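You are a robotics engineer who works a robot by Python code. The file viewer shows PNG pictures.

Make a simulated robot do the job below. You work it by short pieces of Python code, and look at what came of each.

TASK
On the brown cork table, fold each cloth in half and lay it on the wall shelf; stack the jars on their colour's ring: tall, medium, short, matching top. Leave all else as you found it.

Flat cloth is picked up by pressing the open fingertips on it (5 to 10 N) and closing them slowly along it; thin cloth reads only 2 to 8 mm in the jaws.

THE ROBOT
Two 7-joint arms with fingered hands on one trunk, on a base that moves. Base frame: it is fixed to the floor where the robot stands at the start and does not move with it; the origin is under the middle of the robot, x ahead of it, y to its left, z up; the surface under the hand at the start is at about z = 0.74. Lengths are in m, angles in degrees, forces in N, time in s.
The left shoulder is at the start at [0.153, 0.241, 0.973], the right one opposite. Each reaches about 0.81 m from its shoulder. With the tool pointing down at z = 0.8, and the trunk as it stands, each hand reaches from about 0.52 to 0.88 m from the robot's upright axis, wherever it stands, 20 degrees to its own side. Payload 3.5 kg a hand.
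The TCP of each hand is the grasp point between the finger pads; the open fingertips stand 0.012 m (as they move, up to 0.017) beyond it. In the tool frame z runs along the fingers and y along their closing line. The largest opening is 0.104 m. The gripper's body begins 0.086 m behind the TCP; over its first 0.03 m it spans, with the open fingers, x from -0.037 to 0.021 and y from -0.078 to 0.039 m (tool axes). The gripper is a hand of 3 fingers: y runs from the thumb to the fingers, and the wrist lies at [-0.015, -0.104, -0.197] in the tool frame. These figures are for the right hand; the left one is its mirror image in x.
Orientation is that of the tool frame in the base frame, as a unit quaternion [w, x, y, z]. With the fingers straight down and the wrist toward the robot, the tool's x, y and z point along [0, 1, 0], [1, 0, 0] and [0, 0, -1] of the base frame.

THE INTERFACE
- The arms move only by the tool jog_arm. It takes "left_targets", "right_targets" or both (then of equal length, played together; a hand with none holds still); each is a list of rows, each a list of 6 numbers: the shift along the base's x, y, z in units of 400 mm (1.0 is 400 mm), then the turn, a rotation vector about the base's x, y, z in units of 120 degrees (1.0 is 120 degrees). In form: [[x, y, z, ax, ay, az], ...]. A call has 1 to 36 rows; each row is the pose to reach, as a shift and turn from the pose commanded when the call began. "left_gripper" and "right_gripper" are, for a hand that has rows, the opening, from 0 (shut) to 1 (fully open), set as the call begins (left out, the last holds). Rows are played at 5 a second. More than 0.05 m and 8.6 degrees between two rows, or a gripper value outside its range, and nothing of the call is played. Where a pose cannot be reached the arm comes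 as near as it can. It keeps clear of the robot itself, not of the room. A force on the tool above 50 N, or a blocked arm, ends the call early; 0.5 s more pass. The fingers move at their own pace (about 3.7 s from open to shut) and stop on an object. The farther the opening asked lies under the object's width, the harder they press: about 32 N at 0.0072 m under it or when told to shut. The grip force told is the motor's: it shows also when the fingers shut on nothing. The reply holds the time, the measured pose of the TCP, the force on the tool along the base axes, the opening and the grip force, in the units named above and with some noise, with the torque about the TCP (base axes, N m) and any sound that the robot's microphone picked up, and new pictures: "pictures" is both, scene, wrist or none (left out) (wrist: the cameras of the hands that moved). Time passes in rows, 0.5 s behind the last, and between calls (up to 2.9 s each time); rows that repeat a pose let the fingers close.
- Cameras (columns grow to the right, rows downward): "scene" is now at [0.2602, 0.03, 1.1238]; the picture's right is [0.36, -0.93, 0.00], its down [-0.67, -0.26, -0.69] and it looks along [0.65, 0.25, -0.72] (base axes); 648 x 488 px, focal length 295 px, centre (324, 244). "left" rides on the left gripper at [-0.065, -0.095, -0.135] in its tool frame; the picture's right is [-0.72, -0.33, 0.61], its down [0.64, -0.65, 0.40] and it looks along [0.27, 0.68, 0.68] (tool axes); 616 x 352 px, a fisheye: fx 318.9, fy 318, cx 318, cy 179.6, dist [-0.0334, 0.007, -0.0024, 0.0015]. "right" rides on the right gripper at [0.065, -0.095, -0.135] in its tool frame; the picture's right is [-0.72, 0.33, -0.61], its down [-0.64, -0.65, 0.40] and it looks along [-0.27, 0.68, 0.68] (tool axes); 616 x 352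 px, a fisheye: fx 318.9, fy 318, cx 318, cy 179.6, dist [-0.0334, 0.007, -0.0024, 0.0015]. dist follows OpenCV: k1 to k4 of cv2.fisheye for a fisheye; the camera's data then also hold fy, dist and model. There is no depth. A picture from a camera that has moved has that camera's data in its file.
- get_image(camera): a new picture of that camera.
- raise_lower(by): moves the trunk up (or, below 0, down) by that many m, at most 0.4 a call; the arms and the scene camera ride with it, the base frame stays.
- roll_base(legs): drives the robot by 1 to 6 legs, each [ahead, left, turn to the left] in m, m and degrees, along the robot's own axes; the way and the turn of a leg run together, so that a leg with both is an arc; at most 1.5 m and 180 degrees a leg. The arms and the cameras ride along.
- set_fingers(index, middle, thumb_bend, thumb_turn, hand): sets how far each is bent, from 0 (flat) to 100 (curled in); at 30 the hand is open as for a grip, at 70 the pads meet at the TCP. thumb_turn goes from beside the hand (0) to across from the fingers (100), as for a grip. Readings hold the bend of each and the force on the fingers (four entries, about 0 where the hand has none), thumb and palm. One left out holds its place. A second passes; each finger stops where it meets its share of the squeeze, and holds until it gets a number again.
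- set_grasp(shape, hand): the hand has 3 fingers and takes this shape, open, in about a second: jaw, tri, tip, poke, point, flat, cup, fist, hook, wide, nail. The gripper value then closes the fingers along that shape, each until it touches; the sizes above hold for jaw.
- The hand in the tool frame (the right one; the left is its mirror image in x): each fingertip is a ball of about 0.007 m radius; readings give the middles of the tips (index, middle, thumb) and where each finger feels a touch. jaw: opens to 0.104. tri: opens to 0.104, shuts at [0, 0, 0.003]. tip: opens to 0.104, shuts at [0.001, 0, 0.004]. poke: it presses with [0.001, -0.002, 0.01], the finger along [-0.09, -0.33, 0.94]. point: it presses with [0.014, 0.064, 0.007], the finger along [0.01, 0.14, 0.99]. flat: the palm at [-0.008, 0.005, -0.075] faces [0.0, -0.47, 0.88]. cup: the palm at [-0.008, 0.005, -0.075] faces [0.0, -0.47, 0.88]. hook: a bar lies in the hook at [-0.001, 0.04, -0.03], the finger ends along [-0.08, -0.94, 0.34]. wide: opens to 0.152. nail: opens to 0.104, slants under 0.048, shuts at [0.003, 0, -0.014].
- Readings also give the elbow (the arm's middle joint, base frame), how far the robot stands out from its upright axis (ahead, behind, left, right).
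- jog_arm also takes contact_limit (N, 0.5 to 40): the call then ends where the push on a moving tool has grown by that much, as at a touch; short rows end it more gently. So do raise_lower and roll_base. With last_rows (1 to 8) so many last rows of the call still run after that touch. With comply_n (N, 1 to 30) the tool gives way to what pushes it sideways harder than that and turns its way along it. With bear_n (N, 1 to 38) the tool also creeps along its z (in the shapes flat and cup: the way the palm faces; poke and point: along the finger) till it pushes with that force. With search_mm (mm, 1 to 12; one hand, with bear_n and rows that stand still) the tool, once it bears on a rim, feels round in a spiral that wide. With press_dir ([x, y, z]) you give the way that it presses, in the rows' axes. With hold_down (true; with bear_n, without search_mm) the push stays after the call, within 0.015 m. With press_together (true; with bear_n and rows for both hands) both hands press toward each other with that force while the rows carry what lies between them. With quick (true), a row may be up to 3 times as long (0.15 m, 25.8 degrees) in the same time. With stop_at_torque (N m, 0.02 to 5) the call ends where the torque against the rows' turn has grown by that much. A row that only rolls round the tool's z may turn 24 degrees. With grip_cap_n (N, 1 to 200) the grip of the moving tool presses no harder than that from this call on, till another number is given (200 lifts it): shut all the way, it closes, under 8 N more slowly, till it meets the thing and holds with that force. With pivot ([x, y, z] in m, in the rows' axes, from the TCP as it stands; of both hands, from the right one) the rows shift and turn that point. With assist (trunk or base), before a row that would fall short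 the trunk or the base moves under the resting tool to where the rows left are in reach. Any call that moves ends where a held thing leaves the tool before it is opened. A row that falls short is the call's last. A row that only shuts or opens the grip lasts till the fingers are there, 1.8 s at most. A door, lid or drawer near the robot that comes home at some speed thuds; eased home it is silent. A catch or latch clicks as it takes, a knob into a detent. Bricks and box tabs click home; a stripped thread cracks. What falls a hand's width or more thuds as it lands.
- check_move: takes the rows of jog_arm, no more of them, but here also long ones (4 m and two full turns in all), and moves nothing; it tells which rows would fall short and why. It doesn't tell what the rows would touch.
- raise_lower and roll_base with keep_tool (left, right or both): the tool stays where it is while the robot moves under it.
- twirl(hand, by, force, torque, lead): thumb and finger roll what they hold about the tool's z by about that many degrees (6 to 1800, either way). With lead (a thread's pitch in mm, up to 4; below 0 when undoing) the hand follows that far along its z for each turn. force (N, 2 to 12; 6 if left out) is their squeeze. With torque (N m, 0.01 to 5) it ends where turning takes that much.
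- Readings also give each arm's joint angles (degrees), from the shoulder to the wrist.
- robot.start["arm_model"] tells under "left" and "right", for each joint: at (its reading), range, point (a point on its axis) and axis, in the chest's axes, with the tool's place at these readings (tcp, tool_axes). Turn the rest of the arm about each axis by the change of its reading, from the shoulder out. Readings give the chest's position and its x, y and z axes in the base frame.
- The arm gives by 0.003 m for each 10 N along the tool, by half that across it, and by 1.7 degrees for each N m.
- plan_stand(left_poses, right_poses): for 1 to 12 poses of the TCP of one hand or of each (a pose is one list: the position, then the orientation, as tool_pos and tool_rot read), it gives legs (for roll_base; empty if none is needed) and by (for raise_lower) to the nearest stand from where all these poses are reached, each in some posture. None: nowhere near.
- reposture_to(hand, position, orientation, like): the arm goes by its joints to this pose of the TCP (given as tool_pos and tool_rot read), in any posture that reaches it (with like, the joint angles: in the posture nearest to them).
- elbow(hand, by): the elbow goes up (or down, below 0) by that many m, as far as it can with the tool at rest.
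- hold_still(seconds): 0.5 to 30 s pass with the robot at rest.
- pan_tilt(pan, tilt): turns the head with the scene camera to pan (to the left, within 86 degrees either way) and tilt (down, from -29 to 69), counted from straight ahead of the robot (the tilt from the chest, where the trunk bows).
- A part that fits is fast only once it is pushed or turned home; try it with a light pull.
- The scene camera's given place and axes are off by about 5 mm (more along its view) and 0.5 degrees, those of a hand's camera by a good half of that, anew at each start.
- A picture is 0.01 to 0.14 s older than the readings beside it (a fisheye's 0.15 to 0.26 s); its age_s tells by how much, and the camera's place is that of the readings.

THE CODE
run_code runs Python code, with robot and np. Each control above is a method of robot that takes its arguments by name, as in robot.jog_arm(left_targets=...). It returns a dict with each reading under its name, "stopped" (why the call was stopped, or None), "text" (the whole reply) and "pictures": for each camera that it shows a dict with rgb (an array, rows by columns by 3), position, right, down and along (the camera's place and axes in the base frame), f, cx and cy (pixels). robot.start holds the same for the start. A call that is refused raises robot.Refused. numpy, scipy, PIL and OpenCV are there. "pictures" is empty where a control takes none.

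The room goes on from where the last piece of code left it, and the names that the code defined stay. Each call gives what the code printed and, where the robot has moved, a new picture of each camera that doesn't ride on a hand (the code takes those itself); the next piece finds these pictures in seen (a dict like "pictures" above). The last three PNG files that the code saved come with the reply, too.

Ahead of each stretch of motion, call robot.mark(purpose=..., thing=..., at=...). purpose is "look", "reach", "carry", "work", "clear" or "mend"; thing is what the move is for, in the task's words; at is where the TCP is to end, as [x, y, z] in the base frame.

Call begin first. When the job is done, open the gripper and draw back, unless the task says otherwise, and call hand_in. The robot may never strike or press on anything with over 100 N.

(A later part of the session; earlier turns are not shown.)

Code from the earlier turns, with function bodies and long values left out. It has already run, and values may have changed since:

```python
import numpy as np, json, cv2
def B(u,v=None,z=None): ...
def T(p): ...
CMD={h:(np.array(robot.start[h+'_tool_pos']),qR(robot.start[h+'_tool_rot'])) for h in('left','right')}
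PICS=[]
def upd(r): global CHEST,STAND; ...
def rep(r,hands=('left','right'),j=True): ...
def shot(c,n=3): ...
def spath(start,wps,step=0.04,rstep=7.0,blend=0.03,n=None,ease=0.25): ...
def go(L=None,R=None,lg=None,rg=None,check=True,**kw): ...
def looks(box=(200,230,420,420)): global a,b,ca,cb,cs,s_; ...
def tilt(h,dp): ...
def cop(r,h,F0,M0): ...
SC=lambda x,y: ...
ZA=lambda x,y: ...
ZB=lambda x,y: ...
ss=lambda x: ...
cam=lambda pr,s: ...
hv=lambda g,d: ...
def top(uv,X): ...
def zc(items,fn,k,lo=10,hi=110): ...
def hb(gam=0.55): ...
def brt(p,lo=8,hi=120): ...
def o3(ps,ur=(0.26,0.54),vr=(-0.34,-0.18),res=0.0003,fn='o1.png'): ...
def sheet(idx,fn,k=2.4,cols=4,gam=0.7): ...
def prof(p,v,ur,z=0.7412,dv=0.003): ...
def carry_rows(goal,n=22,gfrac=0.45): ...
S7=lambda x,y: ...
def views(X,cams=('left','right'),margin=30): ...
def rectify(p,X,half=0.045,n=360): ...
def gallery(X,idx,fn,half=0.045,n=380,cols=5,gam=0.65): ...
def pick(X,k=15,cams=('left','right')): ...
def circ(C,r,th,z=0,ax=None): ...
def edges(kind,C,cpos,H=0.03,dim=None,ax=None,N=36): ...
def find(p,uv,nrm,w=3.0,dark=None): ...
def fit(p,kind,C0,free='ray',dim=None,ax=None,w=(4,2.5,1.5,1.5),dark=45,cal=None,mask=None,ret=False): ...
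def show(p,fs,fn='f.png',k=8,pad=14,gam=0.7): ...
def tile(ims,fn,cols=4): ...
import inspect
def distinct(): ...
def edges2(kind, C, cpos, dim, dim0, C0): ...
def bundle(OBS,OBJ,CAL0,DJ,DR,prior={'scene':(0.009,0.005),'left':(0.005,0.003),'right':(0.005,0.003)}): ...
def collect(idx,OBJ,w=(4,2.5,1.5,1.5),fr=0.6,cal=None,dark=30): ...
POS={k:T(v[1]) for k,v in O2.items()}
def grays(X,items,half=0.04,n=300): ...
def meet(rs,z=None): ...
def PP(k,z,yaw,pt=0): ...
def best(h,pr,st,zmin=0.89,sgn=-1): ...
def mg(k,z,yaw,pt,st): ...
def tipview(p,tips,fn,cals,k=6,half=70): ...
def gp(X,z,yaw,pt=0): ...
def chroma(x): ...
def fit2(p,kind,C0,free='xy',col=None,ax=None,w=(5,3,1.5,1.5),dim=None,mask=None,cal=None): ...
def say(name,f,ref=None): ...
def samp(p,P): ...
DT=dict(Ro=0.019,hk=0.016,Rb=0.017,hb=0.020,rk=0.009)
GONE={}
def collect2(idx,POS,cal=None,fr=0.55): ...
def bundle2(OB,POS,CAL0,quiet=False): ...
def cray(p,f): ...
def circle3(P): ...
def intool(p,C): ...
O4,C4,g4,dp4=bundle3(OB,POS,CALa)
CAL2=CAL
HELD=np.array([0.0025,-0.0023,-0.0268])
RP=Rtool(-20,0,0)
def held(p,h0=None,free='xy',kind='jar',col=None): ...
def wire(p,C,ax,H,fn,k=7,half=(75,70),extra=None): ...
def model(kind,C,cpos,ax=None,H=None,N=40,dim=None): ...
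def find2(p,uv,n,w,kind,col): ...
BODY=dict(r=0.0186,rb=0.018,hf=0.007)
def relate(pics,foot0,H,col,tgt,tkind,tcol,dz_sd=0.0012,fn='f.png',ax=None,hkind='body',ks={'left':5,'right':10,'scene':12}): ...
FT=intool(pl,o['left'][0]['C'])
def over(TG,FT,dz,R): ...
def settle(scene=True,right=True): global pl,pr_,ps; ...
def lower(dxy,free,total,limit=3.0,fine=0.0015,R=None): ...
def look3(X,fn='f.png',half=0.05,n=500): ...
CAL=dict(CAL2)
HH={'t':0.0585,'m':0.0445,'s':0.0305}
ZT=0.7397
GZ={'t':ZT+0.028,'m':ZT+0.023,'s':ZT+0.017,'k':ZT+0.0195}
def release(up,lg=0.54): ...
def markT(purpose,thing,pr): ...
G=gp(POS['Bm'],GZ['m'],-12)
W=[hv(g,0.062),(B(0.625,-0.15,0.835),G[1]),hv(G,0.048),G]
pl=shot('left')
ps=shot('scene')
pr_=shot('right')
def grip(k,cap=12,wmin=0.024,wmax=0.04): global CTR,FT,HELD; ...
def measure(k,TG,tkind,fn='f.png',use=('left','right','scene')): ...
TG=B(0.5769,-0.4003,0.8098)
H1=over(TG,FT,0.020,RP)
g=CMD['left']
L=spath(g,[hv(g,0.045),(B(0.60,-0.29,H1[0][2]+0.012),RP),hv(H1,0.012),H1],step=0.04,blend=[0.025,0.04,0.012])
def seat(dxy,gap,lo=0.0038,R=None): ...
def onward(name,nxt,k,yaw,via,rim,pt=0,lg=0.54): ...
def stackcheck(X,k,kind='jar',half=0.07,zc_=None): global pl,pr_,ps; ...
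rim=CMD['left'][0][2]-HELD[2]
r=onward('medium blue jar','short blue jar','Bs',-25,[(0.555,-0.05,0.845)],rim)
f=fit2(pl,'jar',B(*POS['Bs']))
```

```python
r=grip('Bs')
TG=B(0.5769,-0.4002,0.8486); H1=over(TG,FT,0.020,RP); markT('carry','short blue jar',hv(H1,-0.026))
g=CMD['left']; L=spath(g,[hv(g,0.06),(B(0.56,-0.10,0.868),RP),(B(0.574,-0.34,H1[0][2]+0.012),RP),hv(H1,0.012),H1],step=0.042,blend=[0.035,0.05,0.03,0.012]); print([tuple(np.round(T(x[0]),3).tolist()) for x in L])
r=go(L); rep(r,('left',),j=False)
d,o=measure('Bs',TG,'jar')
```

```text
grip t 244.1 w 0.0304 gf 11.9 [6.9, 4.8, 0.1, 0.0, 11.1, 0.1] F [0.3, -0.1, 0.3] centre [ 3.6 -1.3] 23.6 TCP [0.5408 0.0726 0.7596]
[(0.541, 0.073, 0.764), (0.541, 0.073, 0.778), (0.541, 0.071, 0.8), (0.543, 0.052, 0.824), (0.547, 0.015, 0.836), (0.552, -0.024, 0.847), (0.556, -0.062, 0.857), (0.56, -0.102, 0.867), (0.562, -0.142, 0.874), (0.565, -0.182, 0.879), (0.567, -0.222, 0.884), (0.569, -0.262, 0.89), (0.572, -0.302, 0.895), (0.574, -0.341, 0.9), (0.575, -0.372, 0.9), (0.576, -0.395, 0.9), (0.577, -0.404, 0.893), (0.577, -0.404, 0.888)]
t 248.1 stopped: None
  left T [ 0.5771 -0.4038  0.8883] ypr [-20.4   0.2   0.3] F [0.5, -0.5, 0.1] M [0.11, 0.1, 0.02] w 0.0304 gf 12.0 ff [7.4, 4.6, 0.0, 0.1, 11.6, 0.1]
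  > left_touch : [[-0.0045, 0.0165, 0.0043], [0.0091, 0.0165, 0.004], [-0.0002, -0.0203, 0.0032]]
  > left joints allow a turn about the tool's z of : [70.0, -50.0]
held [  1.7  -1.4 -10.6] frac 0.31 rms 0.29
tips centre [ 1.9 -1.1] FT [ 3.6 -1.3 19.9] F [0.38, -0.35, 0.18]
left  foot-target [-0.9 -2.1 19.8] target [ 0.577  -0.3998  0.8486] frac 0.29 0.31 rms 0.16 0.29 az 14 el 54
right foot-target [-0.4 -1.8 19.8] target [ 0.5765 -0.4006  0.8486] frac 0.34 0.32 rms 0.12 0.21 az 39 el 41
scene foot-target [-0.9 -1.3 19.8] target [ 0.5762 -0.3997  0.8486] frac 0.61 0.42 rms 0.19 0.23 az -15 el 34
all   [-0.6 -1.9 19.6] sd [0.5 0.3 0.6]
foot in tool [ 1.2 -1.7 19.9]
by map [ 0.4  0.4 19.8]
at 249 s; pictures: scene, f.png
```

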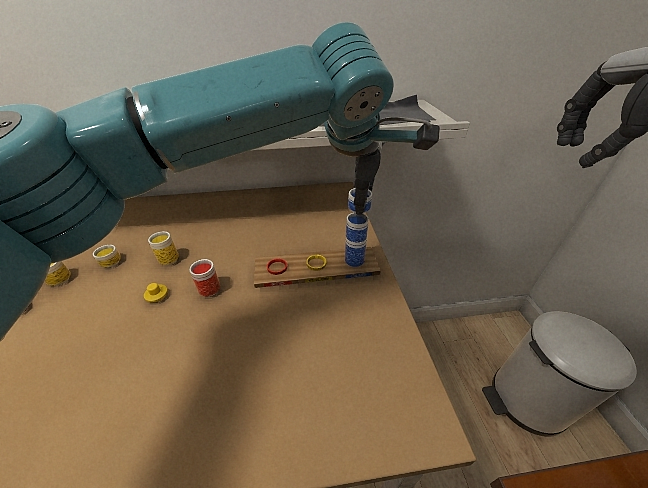

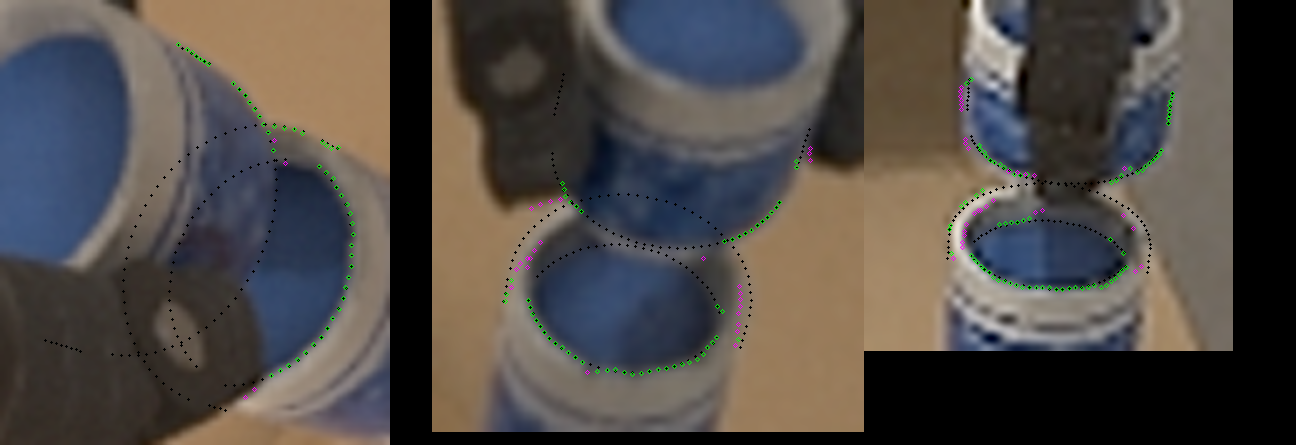

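```python
GZ['k']=ZT+0.021
src=inspect.getsource(grip).replace("CTR=np.r_[c,0.0035]","CTR=np.r_[0.0021,c[1]-0.0002,0.0035]"); exec(src)
r=seat((0.0004,0.0017),0.0198)
rim=CMD['left'][0][2]-HELD[2]; print('rim',rim); print(POS['Bk'])
GC=np.array([0.0022,0.0008,0.003])
r=onward('short blue jar','blue top','Bk',-15,[(0.55,0.08,0.845)],rim,lg=0.5)
r=settle()
stackcheck((0.5768,-0.4003,rim),'Bs',half=0.08)
f=fit2(pl,'top',B(*POS['Bk']),col='B'); say('Bk',f,POS['Bk']); i_k=len(PICS)-3; show(pl,[f],'g.png',k=8,pad=30);
```

```text
went down 24.8 mm
t 251.7 stopped: stopped in row 12 (left hand): the force on the tool changed by as much as was asked; the commanded pose now lies on the row's line, as far along as the tool got
  left T [ 0.5777 -0.402   0.8635] ypr [-19.6  -0.    0. ] F [-0.3, -0.3, 1.0] M [0.05, -0.03, 0.03] w 0.0303 gf 11.9 ff [7.2, 4.2, 0.0, 0.1, 11.4, 0.0]
  > left_touch : [[-0.005, 0.0159, 0.0035], [0.0091, 0.0161, 0.0041], [0.0, -0.0197, 0.0032]]
  > left joints allow a turn about the tool's z of : [80.0, -60.0]
  > stopped in row 12 (left hand) : the force on the tool changed by as much as was asked; the commanded pose now lies on the row's line, as far along as the tool got
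depth in the rim 5.0 mm
rim 0.8741046742572193
[0.5432 0.1889 0.7655]
open 0.0508 0.0 253.0
[(0.578, -0.402, 0.867), (0.578, -0.402, 0.877), (0.578, -0.402, 0.894), (0.577, -0.386, 0.906), (0.575, -0.355, 0.902), (0.573, -0.319, 0.897), (0.571, -0.28, 0.892), (0.568, -0.241, 0.887), (0.566, -0.203, 0.882), (0.564, -0.164, 0.877), (0.562, -0.125, 0.872), (0.56, -0.087, 0.867), (0.557, -0.048, 0.862), (0.555, -0.01, 0.857), (0.553, 0.029, 0.852), (0.551, 0.067, 0.845), (0.548, 0.105, 0.834), (0.546, 0.139, 0.82), (0.543, 0.167, 0.808), (0.542, 0.185, 0.794), (0.542, 0.187, 0.777), (0.542, 0.187, 0.767), (0.542, 0.187, 0.764)]
t 258.1 stopped: None
  left T [0.5418 0.1866 0.7636] ypr [-15.    0.2  -0.1] F [0.4, -0.3, 0.1] M [0.07, 0.06, 0.02] w 0.0512 gf 0.1 ff [0.0, 0.0, 0.0, 0.0, 0.0, 0.0]
  > left joints allow a turn about the tool's z of : [90.0, -190.0]
elbow [0.167 0.262 0.977]
right [ 0.5768 -0.4001  0.8741] [-0.   0.2  0. ] frac 0.89 rms 0.22 tilt [0. 0.] {np.str_('far'): 0.06, np.str_('floor'): -0.05, np.str_('lip'): -0.13, np.str_('side'): -0.22}
scene [ 0.5764 -0.3991  0.8741] [-0.4  1.2  0. ] frac 0.82 rms 0.18 tilt [0. 0.] {np.str_('far'): 0.07, np.str_('floor'): 0.06, np.str_('lip'): 0.01, np.str_('side'): -0.15}
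both (array([ 0.5776, -0.3994,  0.8733]), array([0., 0.]))
Bk [0.5435 0.1877 0.7655] [ 0.3 -1.2  0. ] frac 0.30 rms 0.28 tilt [0. 0.] {np.str_('disc'): -0.06, np.str_('under'): 0.07}
at 259 s; pictures: scene, f.png, g.png
```

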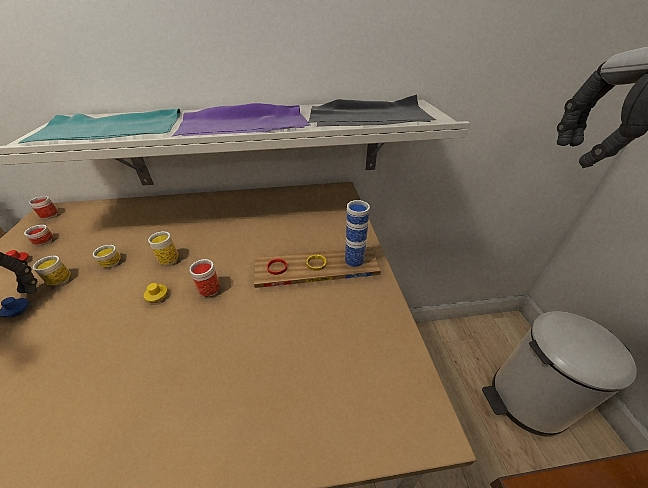

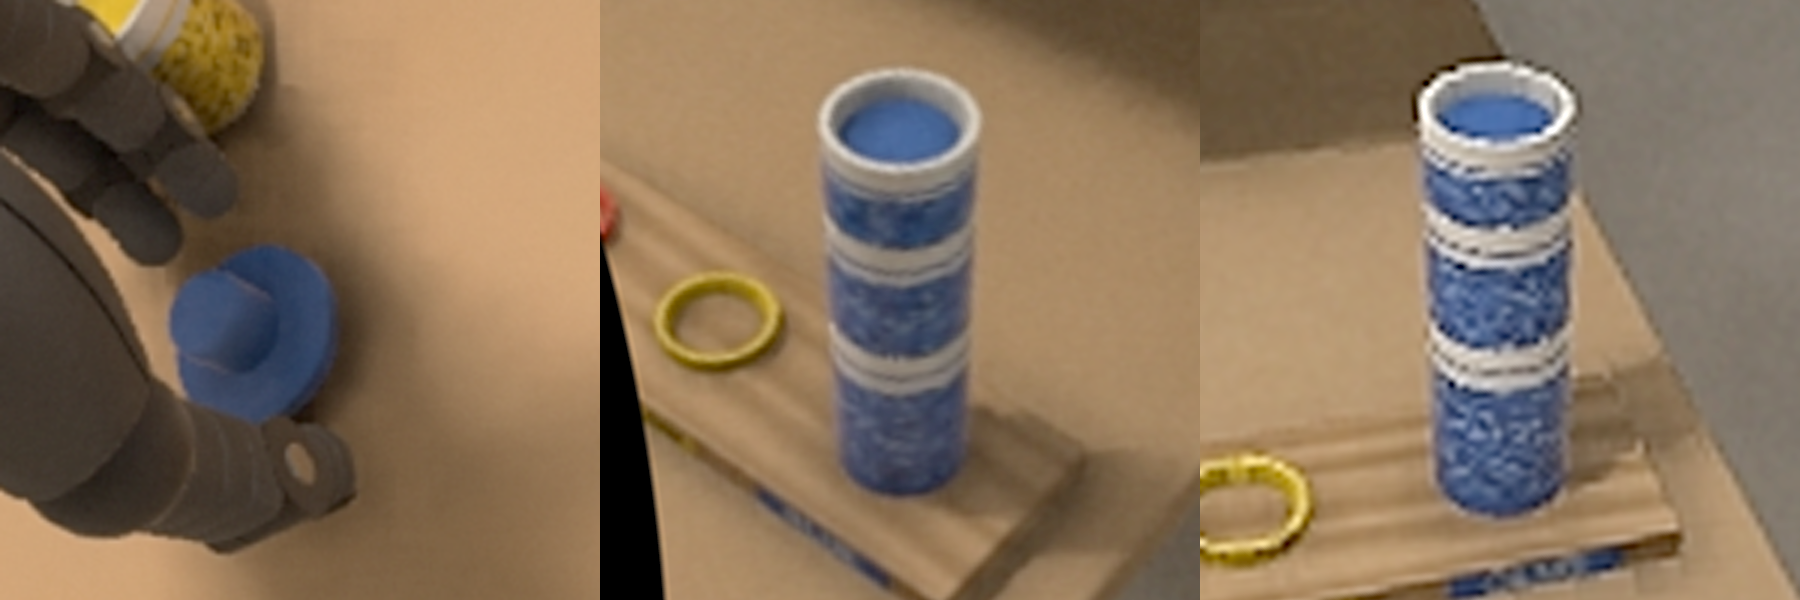

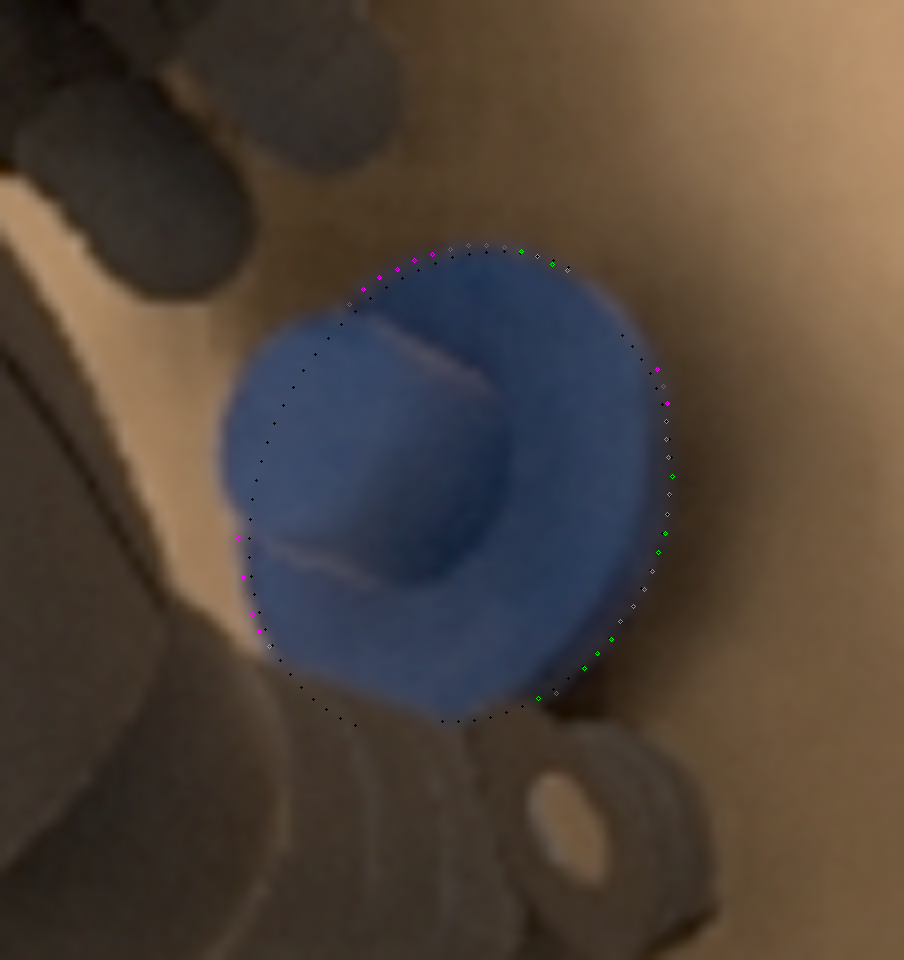

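```python
_model2=model
def model(kind,C,cpos,ax=None,H=None,N=40,dim=None):
    if kind!='top': return _model2(kind,C,cpos,ax,H,N,dim)
    # C is the centre of the foot's underside
    D=dim or DT; v=cpos-C; v=v if ax is None else v@ax; a0=np.arctan2(v[1],v[0]); el=np.arctan2(v[2]-0.015,np.hypot(v[0],v[1])); P=[];Tg=[];O=[];lab=[]
    def arc(r,z,th,l):
        th=a0+np.radians(th); P.append(circ(C,r,th,z,ax)); Tg.append(circ(C,r,th+0.01,z,ax)); O.append(circ(C,r+5e-4,th,z,ax)); lab.extend([l]*len(th))
    out=(D['zk']-D['zd'])/np.tan(el)+D['rk']-D['Ro']
    if out>0.002:
        arc(D['Ro'],D['zd'],np.r_[np.linspace(92,145,12),-np.linspace(92,145,12)],'disc'); arc(D['rk'],D['zk'],np.linspace(135,225,14),'knob')
    elif out>-0.0015: arc(D['Ro'],D['zd'],np.r_[np.linspace(92,155,14),-np.linspace(92,155,14)],'disc')
    else: arc(D['Ro'],D['zd'],np.linspace(92,268,36),'disc')
    arc(D['Rb'],D['zb'],np.linspace(-85,85,36),'under')
    return np.vstack(P),np.vstack(Tg),np.vstack(O),np.array(lab)
ims=[]
for DT in [dict(Ro=0.019,zd=0.009,rk=0.0085,zk=0.0245,Rb=0.019,zb=0.0075),dict(Ro=0.0188,zd=0.009,rk=0.0085,zk=0.0245,Rb=0.0178,zb=0.006)]:
    print(DT)
    for i,k in((i_k,'Bk'),(193,'Bk'),(193,'Rk'),(10,'Bk'),(11,'Bk'),(74,'Yk')):
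        f=fit2(PICS[i],'top',B(POS[k][0],POS[k][1],ZT),col=k[0]); say('%d %s'%(i,k),f,np.r_[POS[k][:2],ZT])
        if f and DT['Rb']<0.019: ims.append(show(PICS[i],[f],None,k=8,pad=8))
tile(ims,'f.png',3)
```

```text
{'Ro': 0.019, 'zd': 0.009, 'rk': 0.0085, 'zk': 0.0245, 'Rb': 0.019, 'zb': 0.0075}
227 Bk [0.5454 0.188  0.7397] [ 2.2 -0.9  0. ] frac 0.58 rms 0.24 tilt [0. 0.] {np.str_('disc'): 0.18, np.str_('knob'): 0.06, np.str_('under'): 0.09}
193 Bk [0.5454 0.1883 0.7397] [ 2.2 -0.6  0. ] frac 1.00 rms 0.15 tilt [0. 0.] {np.str_('disc'): -0.13, np.str_('under'): -0.11}
193 Rk [0.675  0.2633 0.7397] [ 1.3 -1.1  0. ] frac 0.93 rms 0.29 tilt [0. 0.] {np.str_('disc'): 0.09, np.str_('knob'): 0.09, np.str_('under'): 0.03}
10 Bk [0.5459 0.1886 0.7397] [ 2.7 -0.3  0. ] frac 0.62 rms 0.17 tilt [0. 0.] {np.str_('disc'): -0.05, np.str_('knob'): 0.14, np.str_('under'): 0.06}
11 Bk [0.5464 0.1886 0.7397] [ 3.2 -0.3  0. ] frac 0.68 rms 0.18 tilt [0. 0.] {np.str_('disc'): -0.03, np.str_('knob'): 0.01, np.str_('under'): 0.02}
74 Yk [ 0.5478 -0.0386  0.7397] [2.1 0.  0. ] frac 0.74 rms 0.19 tilt [0. 0.] {np.str_('disc'): 0.03, np.str_('knob'): -0.01, np.str_('under'): 0.05}
{'Ro': 0.0188, 'zd': 0.009, 'rk': 0.0085, 'zk': 0.0245, 'Rb': 0.0178, 'zb': 0.006}
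227 Bk [0.5452 0.1873 0.7397] [ 2.  -1.6  0. ] frac 0.38 rms 0.33 tilt [0. 0.] {np.str_('disc'): 0.06, np.str_('knob'): 0.17, np.str_('under'): 0.27}
193 Bk [0.5446 0.1886 0.7397] [ 1.4 -0.3  0. ] frac 0.44 rms 0.33 tilt [0. 0.] {np.str_('disc'): 0.41, np.str_('under'): 0.2}
193 Rk [0.6748 0.2633 0.7397] [ 1.1 -1.1  0. ] frac 0.69 rms 0.34 tilt [0. 0.] {np.str_('disc'): 0.25, np.str_('knob'): 0.26, np.str_('under'): 0.25}
10 Bk [0.5433 0.1893 0.7397] [0.1 0.4 0. ] frac 0.35 rms 0.32 tilt [0. 0.] {np.str_('disc'): 0.34, np.str_('under'): 0.19}
11 Bk [0.5464 0.1886 0.7397] [ 3.2 -0.3  0. ] frac 0.55 rms 0.16 tilt [0. 0.] {np.str_('disc'): 0.12, np.str_('knob'): -0.01, np.str_('under'): -0.1}
74 Yk [ 0.5479 -0.0384  0.7397] [2.2 0.2 0. ] frac 0.68 rms 0.24 tilt [0. 0.] {np.str_('disc'): 0.18, np.str_('knob'): -0.01, np.str_('under'): 0.3}
at 259 s; pictures: f.png
```

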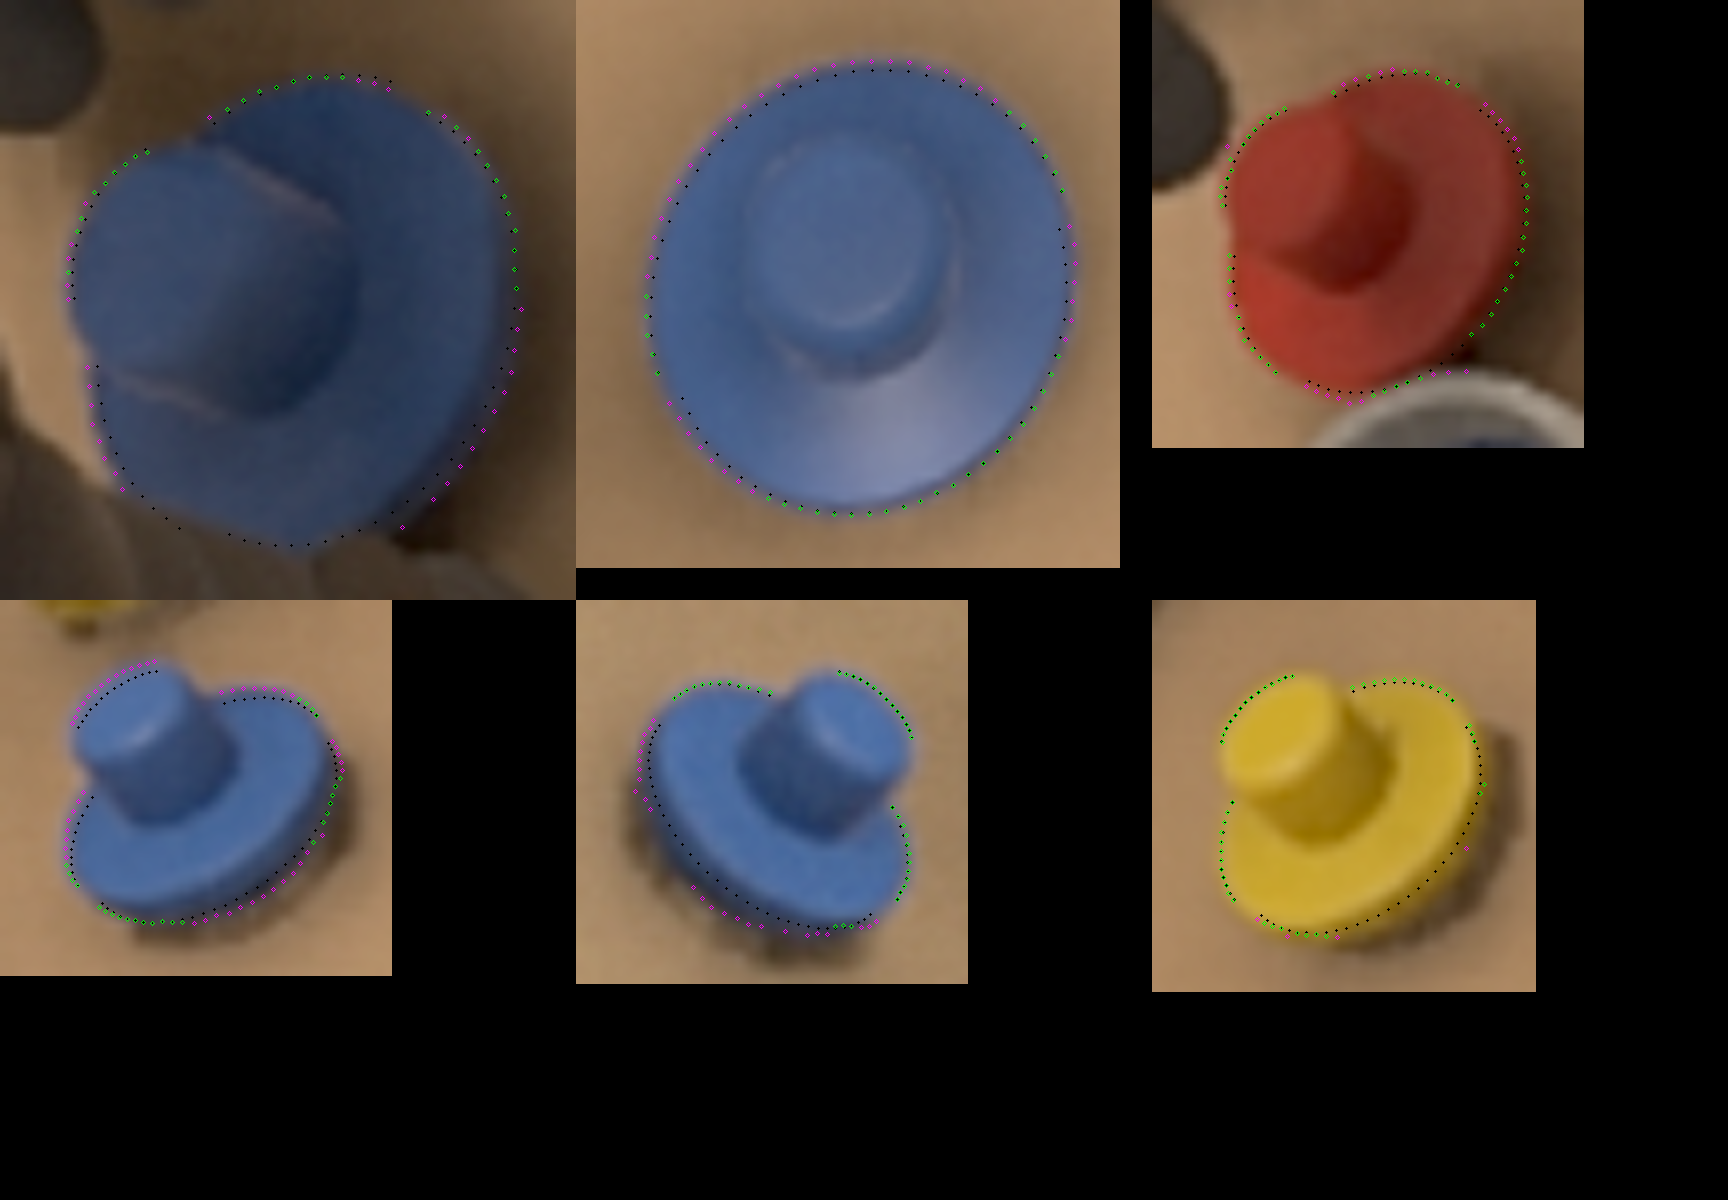

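```python
DT=dict(Ro=0.019,zd=0.009,rk=0.0085,zk=0.0245,Rb=0.019,zb=0.0073)
POS['Rk'][:2]=(0.676,0.2637); POS['Yk'][:2]=(0.5475,-0.0386)
g=CMD['left']; r=go([g]*3,lg=0.0,grip_cap_n=8); rep(r,('left',))
for _ in range(3):
    r=settle(False,False)
    if r['left_finger_force']>5: break
rep(r,('left',)); print(circle3(r['left_fingertips']))
f=fit2(pl,'top',B(0.5453,0.1882,ZT),col='B'); say('Bk',f); print(np.round(1000*intool(pl,f['C']),1)); show(pl,[f],'g.png',k=8,pad=30);
```

```text
t 260.9 stopped: None
  left T [0.5419 0.1862 0.7638] ypr [-15.    0.2  -0.1] F [0.3, -0.3, 0.7] M [0.03, 0.03, 0.0] w 0.0083 gf 5.6 ff [3.0, 3.6, 0.0, 0.1, 5.2, 0.1]
     tips [[-0.0056, 0.0103, 0.0041], [0.0115, 0.0119, 0.0054], [-0.001, -0.0136, 0.0037]] q [103.6, 95.0, -85.1, 95.8, 92.3, -49.6, -3.0]
  > left_mean force : [0.09, -0.14, 0.34]
  > left_touch : [[-0.0015, 0.0063, 0.0042], [0.0097, 0.0069, 0.0044], [0.0013, -0.0087, 0.003]]
  > right_mean force : [-0.5, -0.47, -0.2]
  > left joints allow a turn about the tool's z of : [90.0, -190.0]
t 261.4 stopped: None
  left T [0.5419 0.1862 0.7638] ypr [-15.    0.2  -0.1] F [0.1, -0.3, 0.9] M [0.02, 0.01, -0.01] w 0.0082 gf 5.5 ff [3.1, 3.5, 0.0, 0.0, 5.2, 0.1]
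     tips [[-0.0056, 0.0103, 0.0041], [0.0115, 0.0119, 0.0054], [-0.001, -0.0136, 0.0037]] q [103.6, 95.0, -85.1, 95.8, 92.3, -49.6, -3.0]
  > left_mean force : [0.16, -0.37, 0.7]
  > left_touch : [[-0.0017, 0.0062, 0.0042], [0.0091, 0.0066, 0.0052], [0.0015, -0.0091, 0.0028]]
  > right_mean force : [-0.49, -0.48, -0.24]
(array([ 0.004 , -0.0002]), np.float64(0.014266325082667314))
Bk [0.5413 0.1888 0.7397]  frac 0.46 rms 0.19 tilt [0. 0.] {np.str_('disc'): 0.04, np.str_('under'): -0.01}
[ 2.4 -1.3 24.1]
at 261 s; pictures: scene, g.png
```

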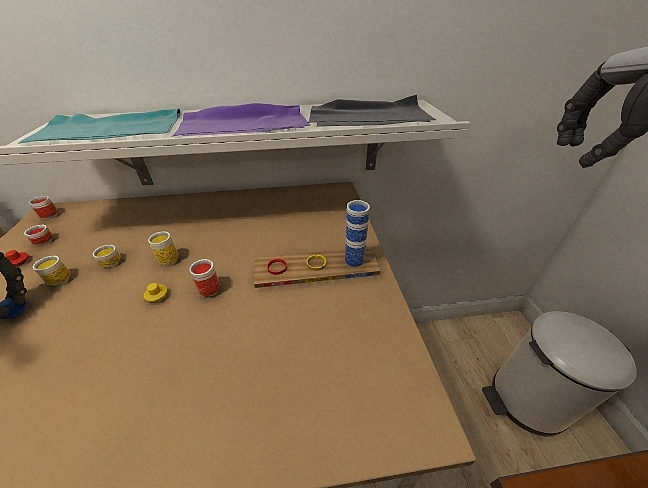

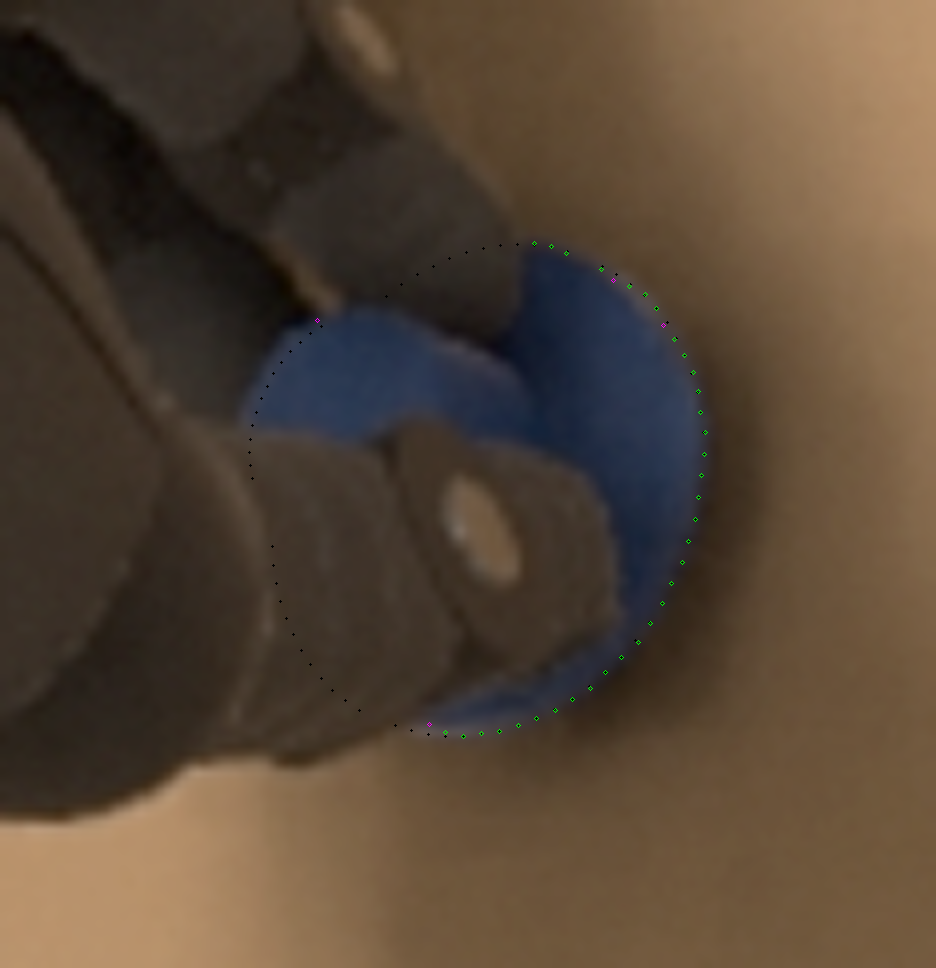

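```python
FT=np.array([0.0024,-0.0013,0.0241]); GONE['Bk']=len(PICS)
TG=B(0.5771,-0.3999,0.8737); H1=over(TG,FT,0.020,RP); markT('carry','blue top',hv(H1,-0.026))
g=CMD['left']; L=spath(g,[hv(g,0.065),(B(0.555,0.0,0.875),RP),(B(0.574,-0.33,H1[0][2]+0.012),RP),hv(H1,0.012),H1],step=0.044,blend=[0.035,0.05,0.03,0.012]); print([tuple(np.round(T(x[0]),3).tolist()) for x in L])
r=go(L); rep(r,('left',),j=False)
def measure_top(k,TG,use=('left','right','scene')):
    r=settle(); pr=pl['tool']; print('tips',np.round(1000*circle3(r['left_fingertips'])[0],1),r['left_finger forces'])
    d,o=relate([p for p in(pl,pr_,ps) if p['cam'] in use],pr[0]+pr[1]@FT,0,k[0],TG,'jar',k[0],hkind='top',ks={'left':6,'right':10,'scene':12})
    print('foot in tool',np.round(1000*intool(pl,o['left'][0]['C']),1),'by map',np.round(1000*T(pr[0]+pr[1]@FT-TG),1))
    look3(T(TG)+[0,0,0.02],'g.png',half=0.04,n=600); return d,o
d,o=measure_top('Bk',TG)
```

```text
[(0.542, 0.186, 0.768), (0.542, 0.186, 0.78), (0.542, 0.186, 0.8), (0.543, 0.175, 0.825), (0.545, 0.143, 0.84), (0.548, 0.102, 0.85), (0.551, 0.061, 0.86), (0.554, 0.02, 0.87), (0.556, -0.021, 0.878), (0.559, -0.062, 0.885), (0.561, -0.104, 0.892), (0.563, -0.145, 0.899), (0.566, -0.187, 0.906), (0.568, -0.228, 0.913), (0.571, -0.27, 0.92), (0.573, -0.311, 0.927), (0.575, -0.347, 0.93), (0.576, -0.375, 0.93), (0.577, -0.395, 0.929), (0.578, -0.403, 0.922), (0.578, -0.403, 0.918)]
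t 266.1 stopped: None
  left T [ 0.5772 -0.4019  0.9177] ypr [-20.1  -0.2  -0.2] F [-0.2, -0.8, -0.1] M [0.11, -0.01, 0.05] w 0.0083 gf 5.3 ff [3.1, 5.5, 0.0, 0.0, 6.1, 0.0]
  > left_touch : [[-0.0022, 0.0061, 0.004], [0.0069, 0.0072, 0.0038], [0.0013, -0.0096, 0.0042]]
  > left joints allow a turn about the tool's z of : [70.0, -50.0]
tips [ 5.6 -0.5] [3.1, 5.5, 0.0, 0.0, 6.1, 0.0]
left  foot-target [ 1.   1.2 19.8] target [ 0.5769 -0.3996  0.8737] frac 0.28 0.41 rms 0.23 0.25 az 14 el 55
right foot-target [-0.3 -0.  19.8] target [ 0.5768 -0.4     0.8737] frac 0.27 0.43 rms 0.31 0.18 az 39 el 38
scene foot-target [-1.1  1.2 19.8] target [ 0.5763 -0.399   0.8737] frac 0.51 0.49 rms 0.25 0.22 az -15 el 32
all   [ 1.4  1.2 18.8] sd [0.5 0.3 0.6]
foot in tool [ 3.3 -0.4 24.1] by map [-0.4  0.9 19.8]
at 267 s; pictures: scene, f.png, g.png
```

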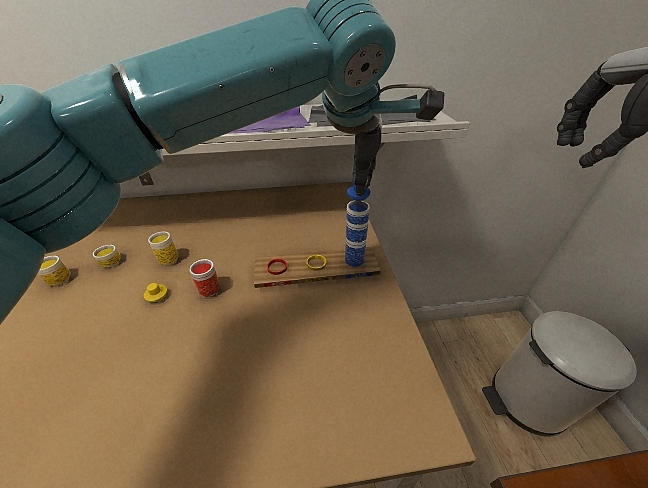

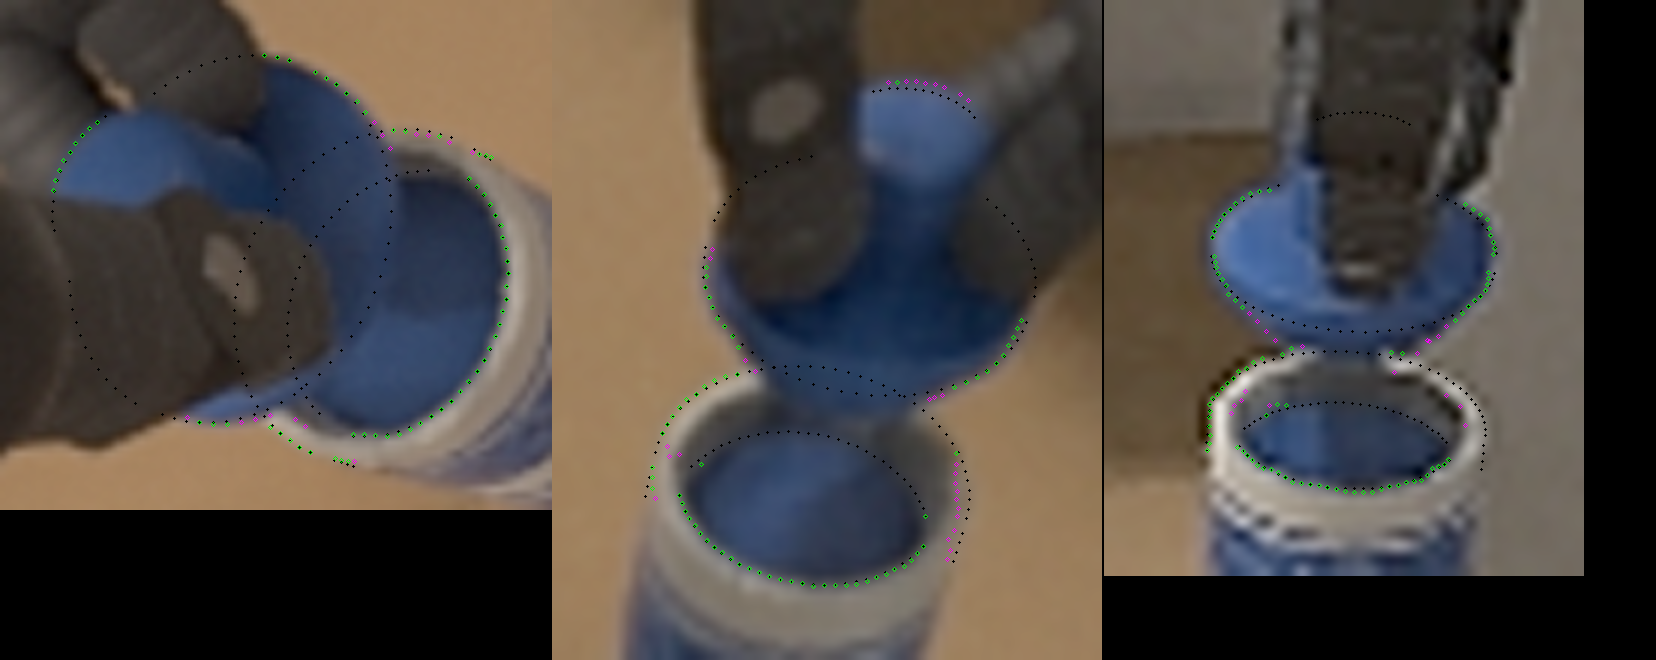

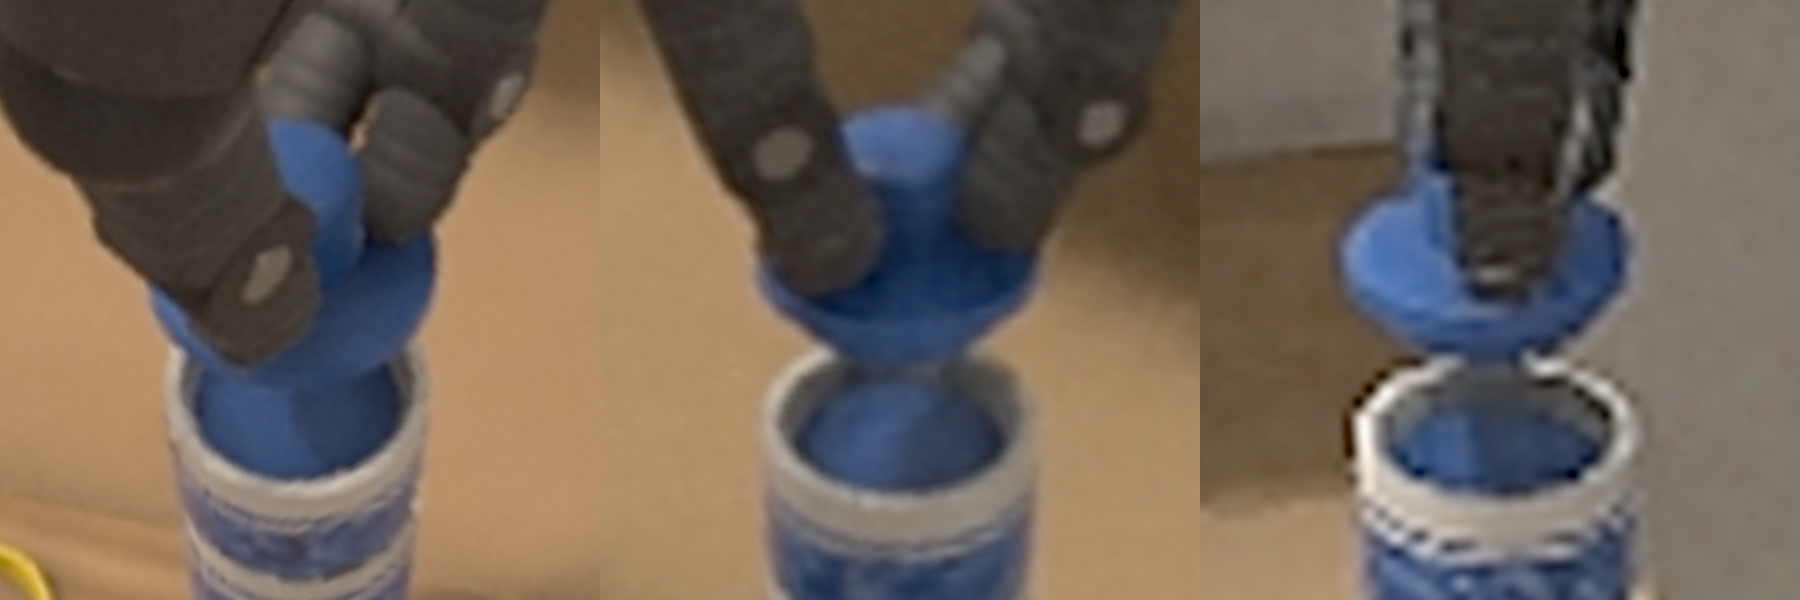

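```python
r=seat((-0.0007,-0.001),0.0195)
top=CMD['left'][0][2]-FT[2]; print('foot z',top)
GC=np.array([0.0022,0.0,0.003])
r=onward('blue top','tall yellow jar','Yt',-12,[(0.615,-0.10,0.86)],top+0.022)
stackcheck((0.577,-0.400,top),'Bk',kind='top',half=0.09,zc_=0.82)
f=fit2(pl,'jar',B(*POS['Yt'])); say('Yt',f,POS['Yt'])
```

```text
went down 23.3 mm
t 269.4 stopped: stopped in row 11 (left hand): the force on the tool changed by as much as was asked; the commanded pose now lies on the row's line, as far along as the tool got
  left T [ 0.5767 -0.4026  0.8943] ypr [-20.1  -0.2   0.3] F [-0.1, -0.4, 0.2] M [0.08, 0.02, 0.03] w 0.0092 gf 7.3 ff [3.0, 5.4, 0.1, 0.0, 6.9, 0.1]
  > left_touch : [[-0.003, 0.0063, 0.0043], [0.009, 0.0068, 0.0035], [0.0009, -0.0098, 0.0032]]
  > left joints allow a turn about the tool's z of : [70.0, -50.0]
  > stopped in row 11 (left hand) : the force on the tool changed by as much as was asked; the commanded pose now lies on the row's line, as far along as the tool got
depth in the rim 3.8 mm
Traceback (most recent call last):
  File "code147", line 1, in <module>
    r=seat((-0.0007,-0.001),0.0195)
  File "code141", line 3, in seat
    print('depth in the rim %.1f mm'%(1000*(dz-gap))); assert dz-gap>lo and r['stopped'], 'not seated'
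                                                              ^^^^^^^^^^^^^^^^^^^^^^^^^^
AssertionError: not seated
at 269 s; pictures: scene
```

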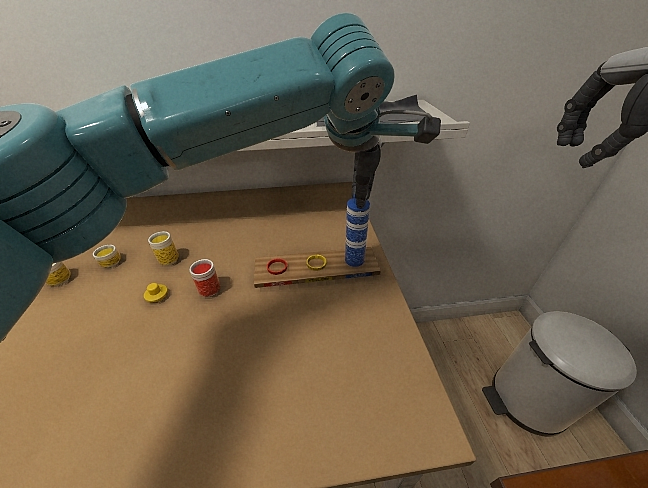

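```python
pl=shot('left'); ps=shot('scene'); pr_=shot('right')
look3((0.577,-0.400,0.875),'g.png',half=0.035,n=620)
pr=pl['tool']
for p in(pl,pr_,ps):
    f=fit2(p,'top',pr[0]+pr[1]@np.array([0.0033,-0.0004,0.0245]),col='B'); say(p['cam'],f)
```

```text
left [ 0.5761 -0.4002  0.8698]  frac 0.35 rms 0.30 tilt [0. 0.] {np.str_('disc'): -0.09, np.str_('under'): -0.05}
right [ 0.5748 -0.402   0.8698]  frac 0.41 rms 0.22 tilt [0. 0.] {np.str_('disc'): -0.37, np.str_('under'): 0.01}
scene [ 0.5737 -0.3984  0.8698]  frac 0.59 rms 0.33 tilt [0. 0.] {np.str_('disc'): 0.27, np.str_('under'): 0.13}
at 269 s; pictures: g.png
```

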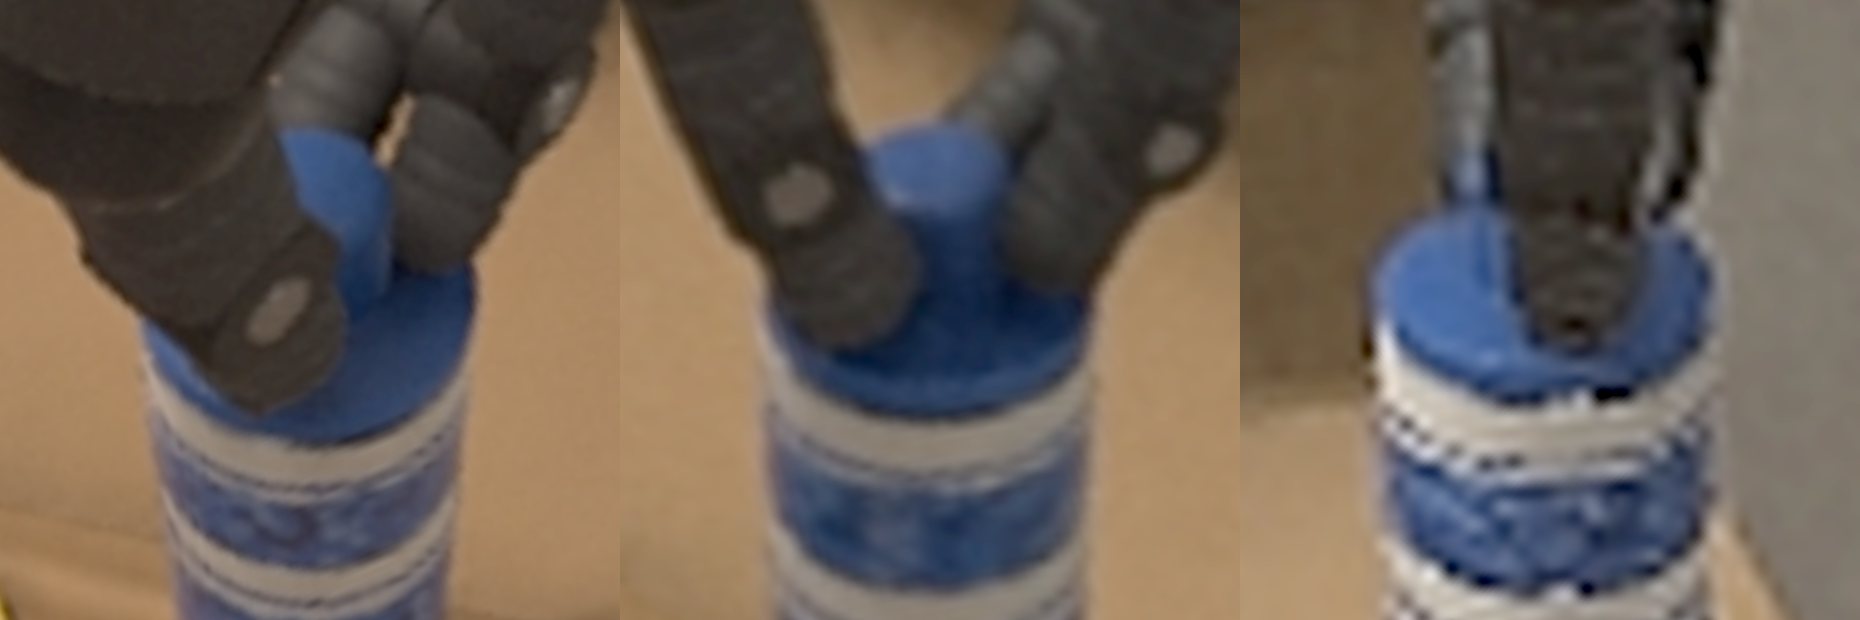

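```python
top=0.8678
GC=np.array([0.0022,0.0,0.003])
r=onward('blue top','tall yellow jar','Yt',-12,[(0.612,-0.11,0.855)],top+0.024)
stackcheck((0.577,-0.400,top),'Bk',kind='top',half=0.09,zc_=0.82)
f=fit2(pl,'jar',B(*POS['Yt'])); say('Yt',f,POS['Yt'])
```

```text
open 0.0542 0.0 271.0
[(0.577, -0.403, 0.899), (0.577, -0.402, 0.914), (0.579, -0.383, 0.921), (0.583, -0.351, 0.913), (0.587, -0.313, 0.904), (0.592, -0.276, 0.895), (0.596, -0.239, 0.886), (0.601, -0.201, 0.877), (0.606, -0.164, 0.868), (0.611, -0.126, 0.859), (0.62, -0.09, 0.849), (0.633, -0.055, 0.838), (0.639, -0.037, 0.814), (0.639, -0.037, 0.79), (0.639, -0.037, 0.776), (0.639, -0.037, 0.771)]
t 274.5 stopped: None
  left T [ 0.6396 -0.0372  0.7707] ypr [-11.8   0.1  -0.2] F [0.3, -0.4, 0.2] M [0.08, 0.07, 0.01] w 0.0544 gf 0.1 ff [0.0, 0.1, 0.0, 0.1, 0.0, 0.0]
  > left joints allow a turn about the tool's z of : [90.0, -130.0]
elbow [0.322 0.175 0.962]
right [ 0.5786 -0.3987  0.8678] [1.6 1.3 0. ] frac 0.66 rms 0.32 tilt [0. 0.] {np.str_('disc'): 0.17, np.str_('knob'): 0.44, np.str_('under'): 0.24}
scene [ 0.5787 -0.3997  0.8678] [1.7 0.3 0. ] frac 0.51 rms 0.36 tilt [0. 0.] {np.str_('disc'): 0.29, np.str_('knob'): 0.51, np.str_('under'): 0.12}
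both (array([ 0.5777, -0.3994,  0.8686]), array([0.1, 0.1]))
Yt [ 0.637  -0.036   0.7984] [-2.7 -0.9  0. ] frac 0.41 rms 0.24 tilt [0. 0.] {np.str_('far'): -0.09, np.str_('floor'): 0.02, np.str_('lip'): -0.05, np.str_('side'): -0.15}
at 274 s; pictures: scene, f.png
```

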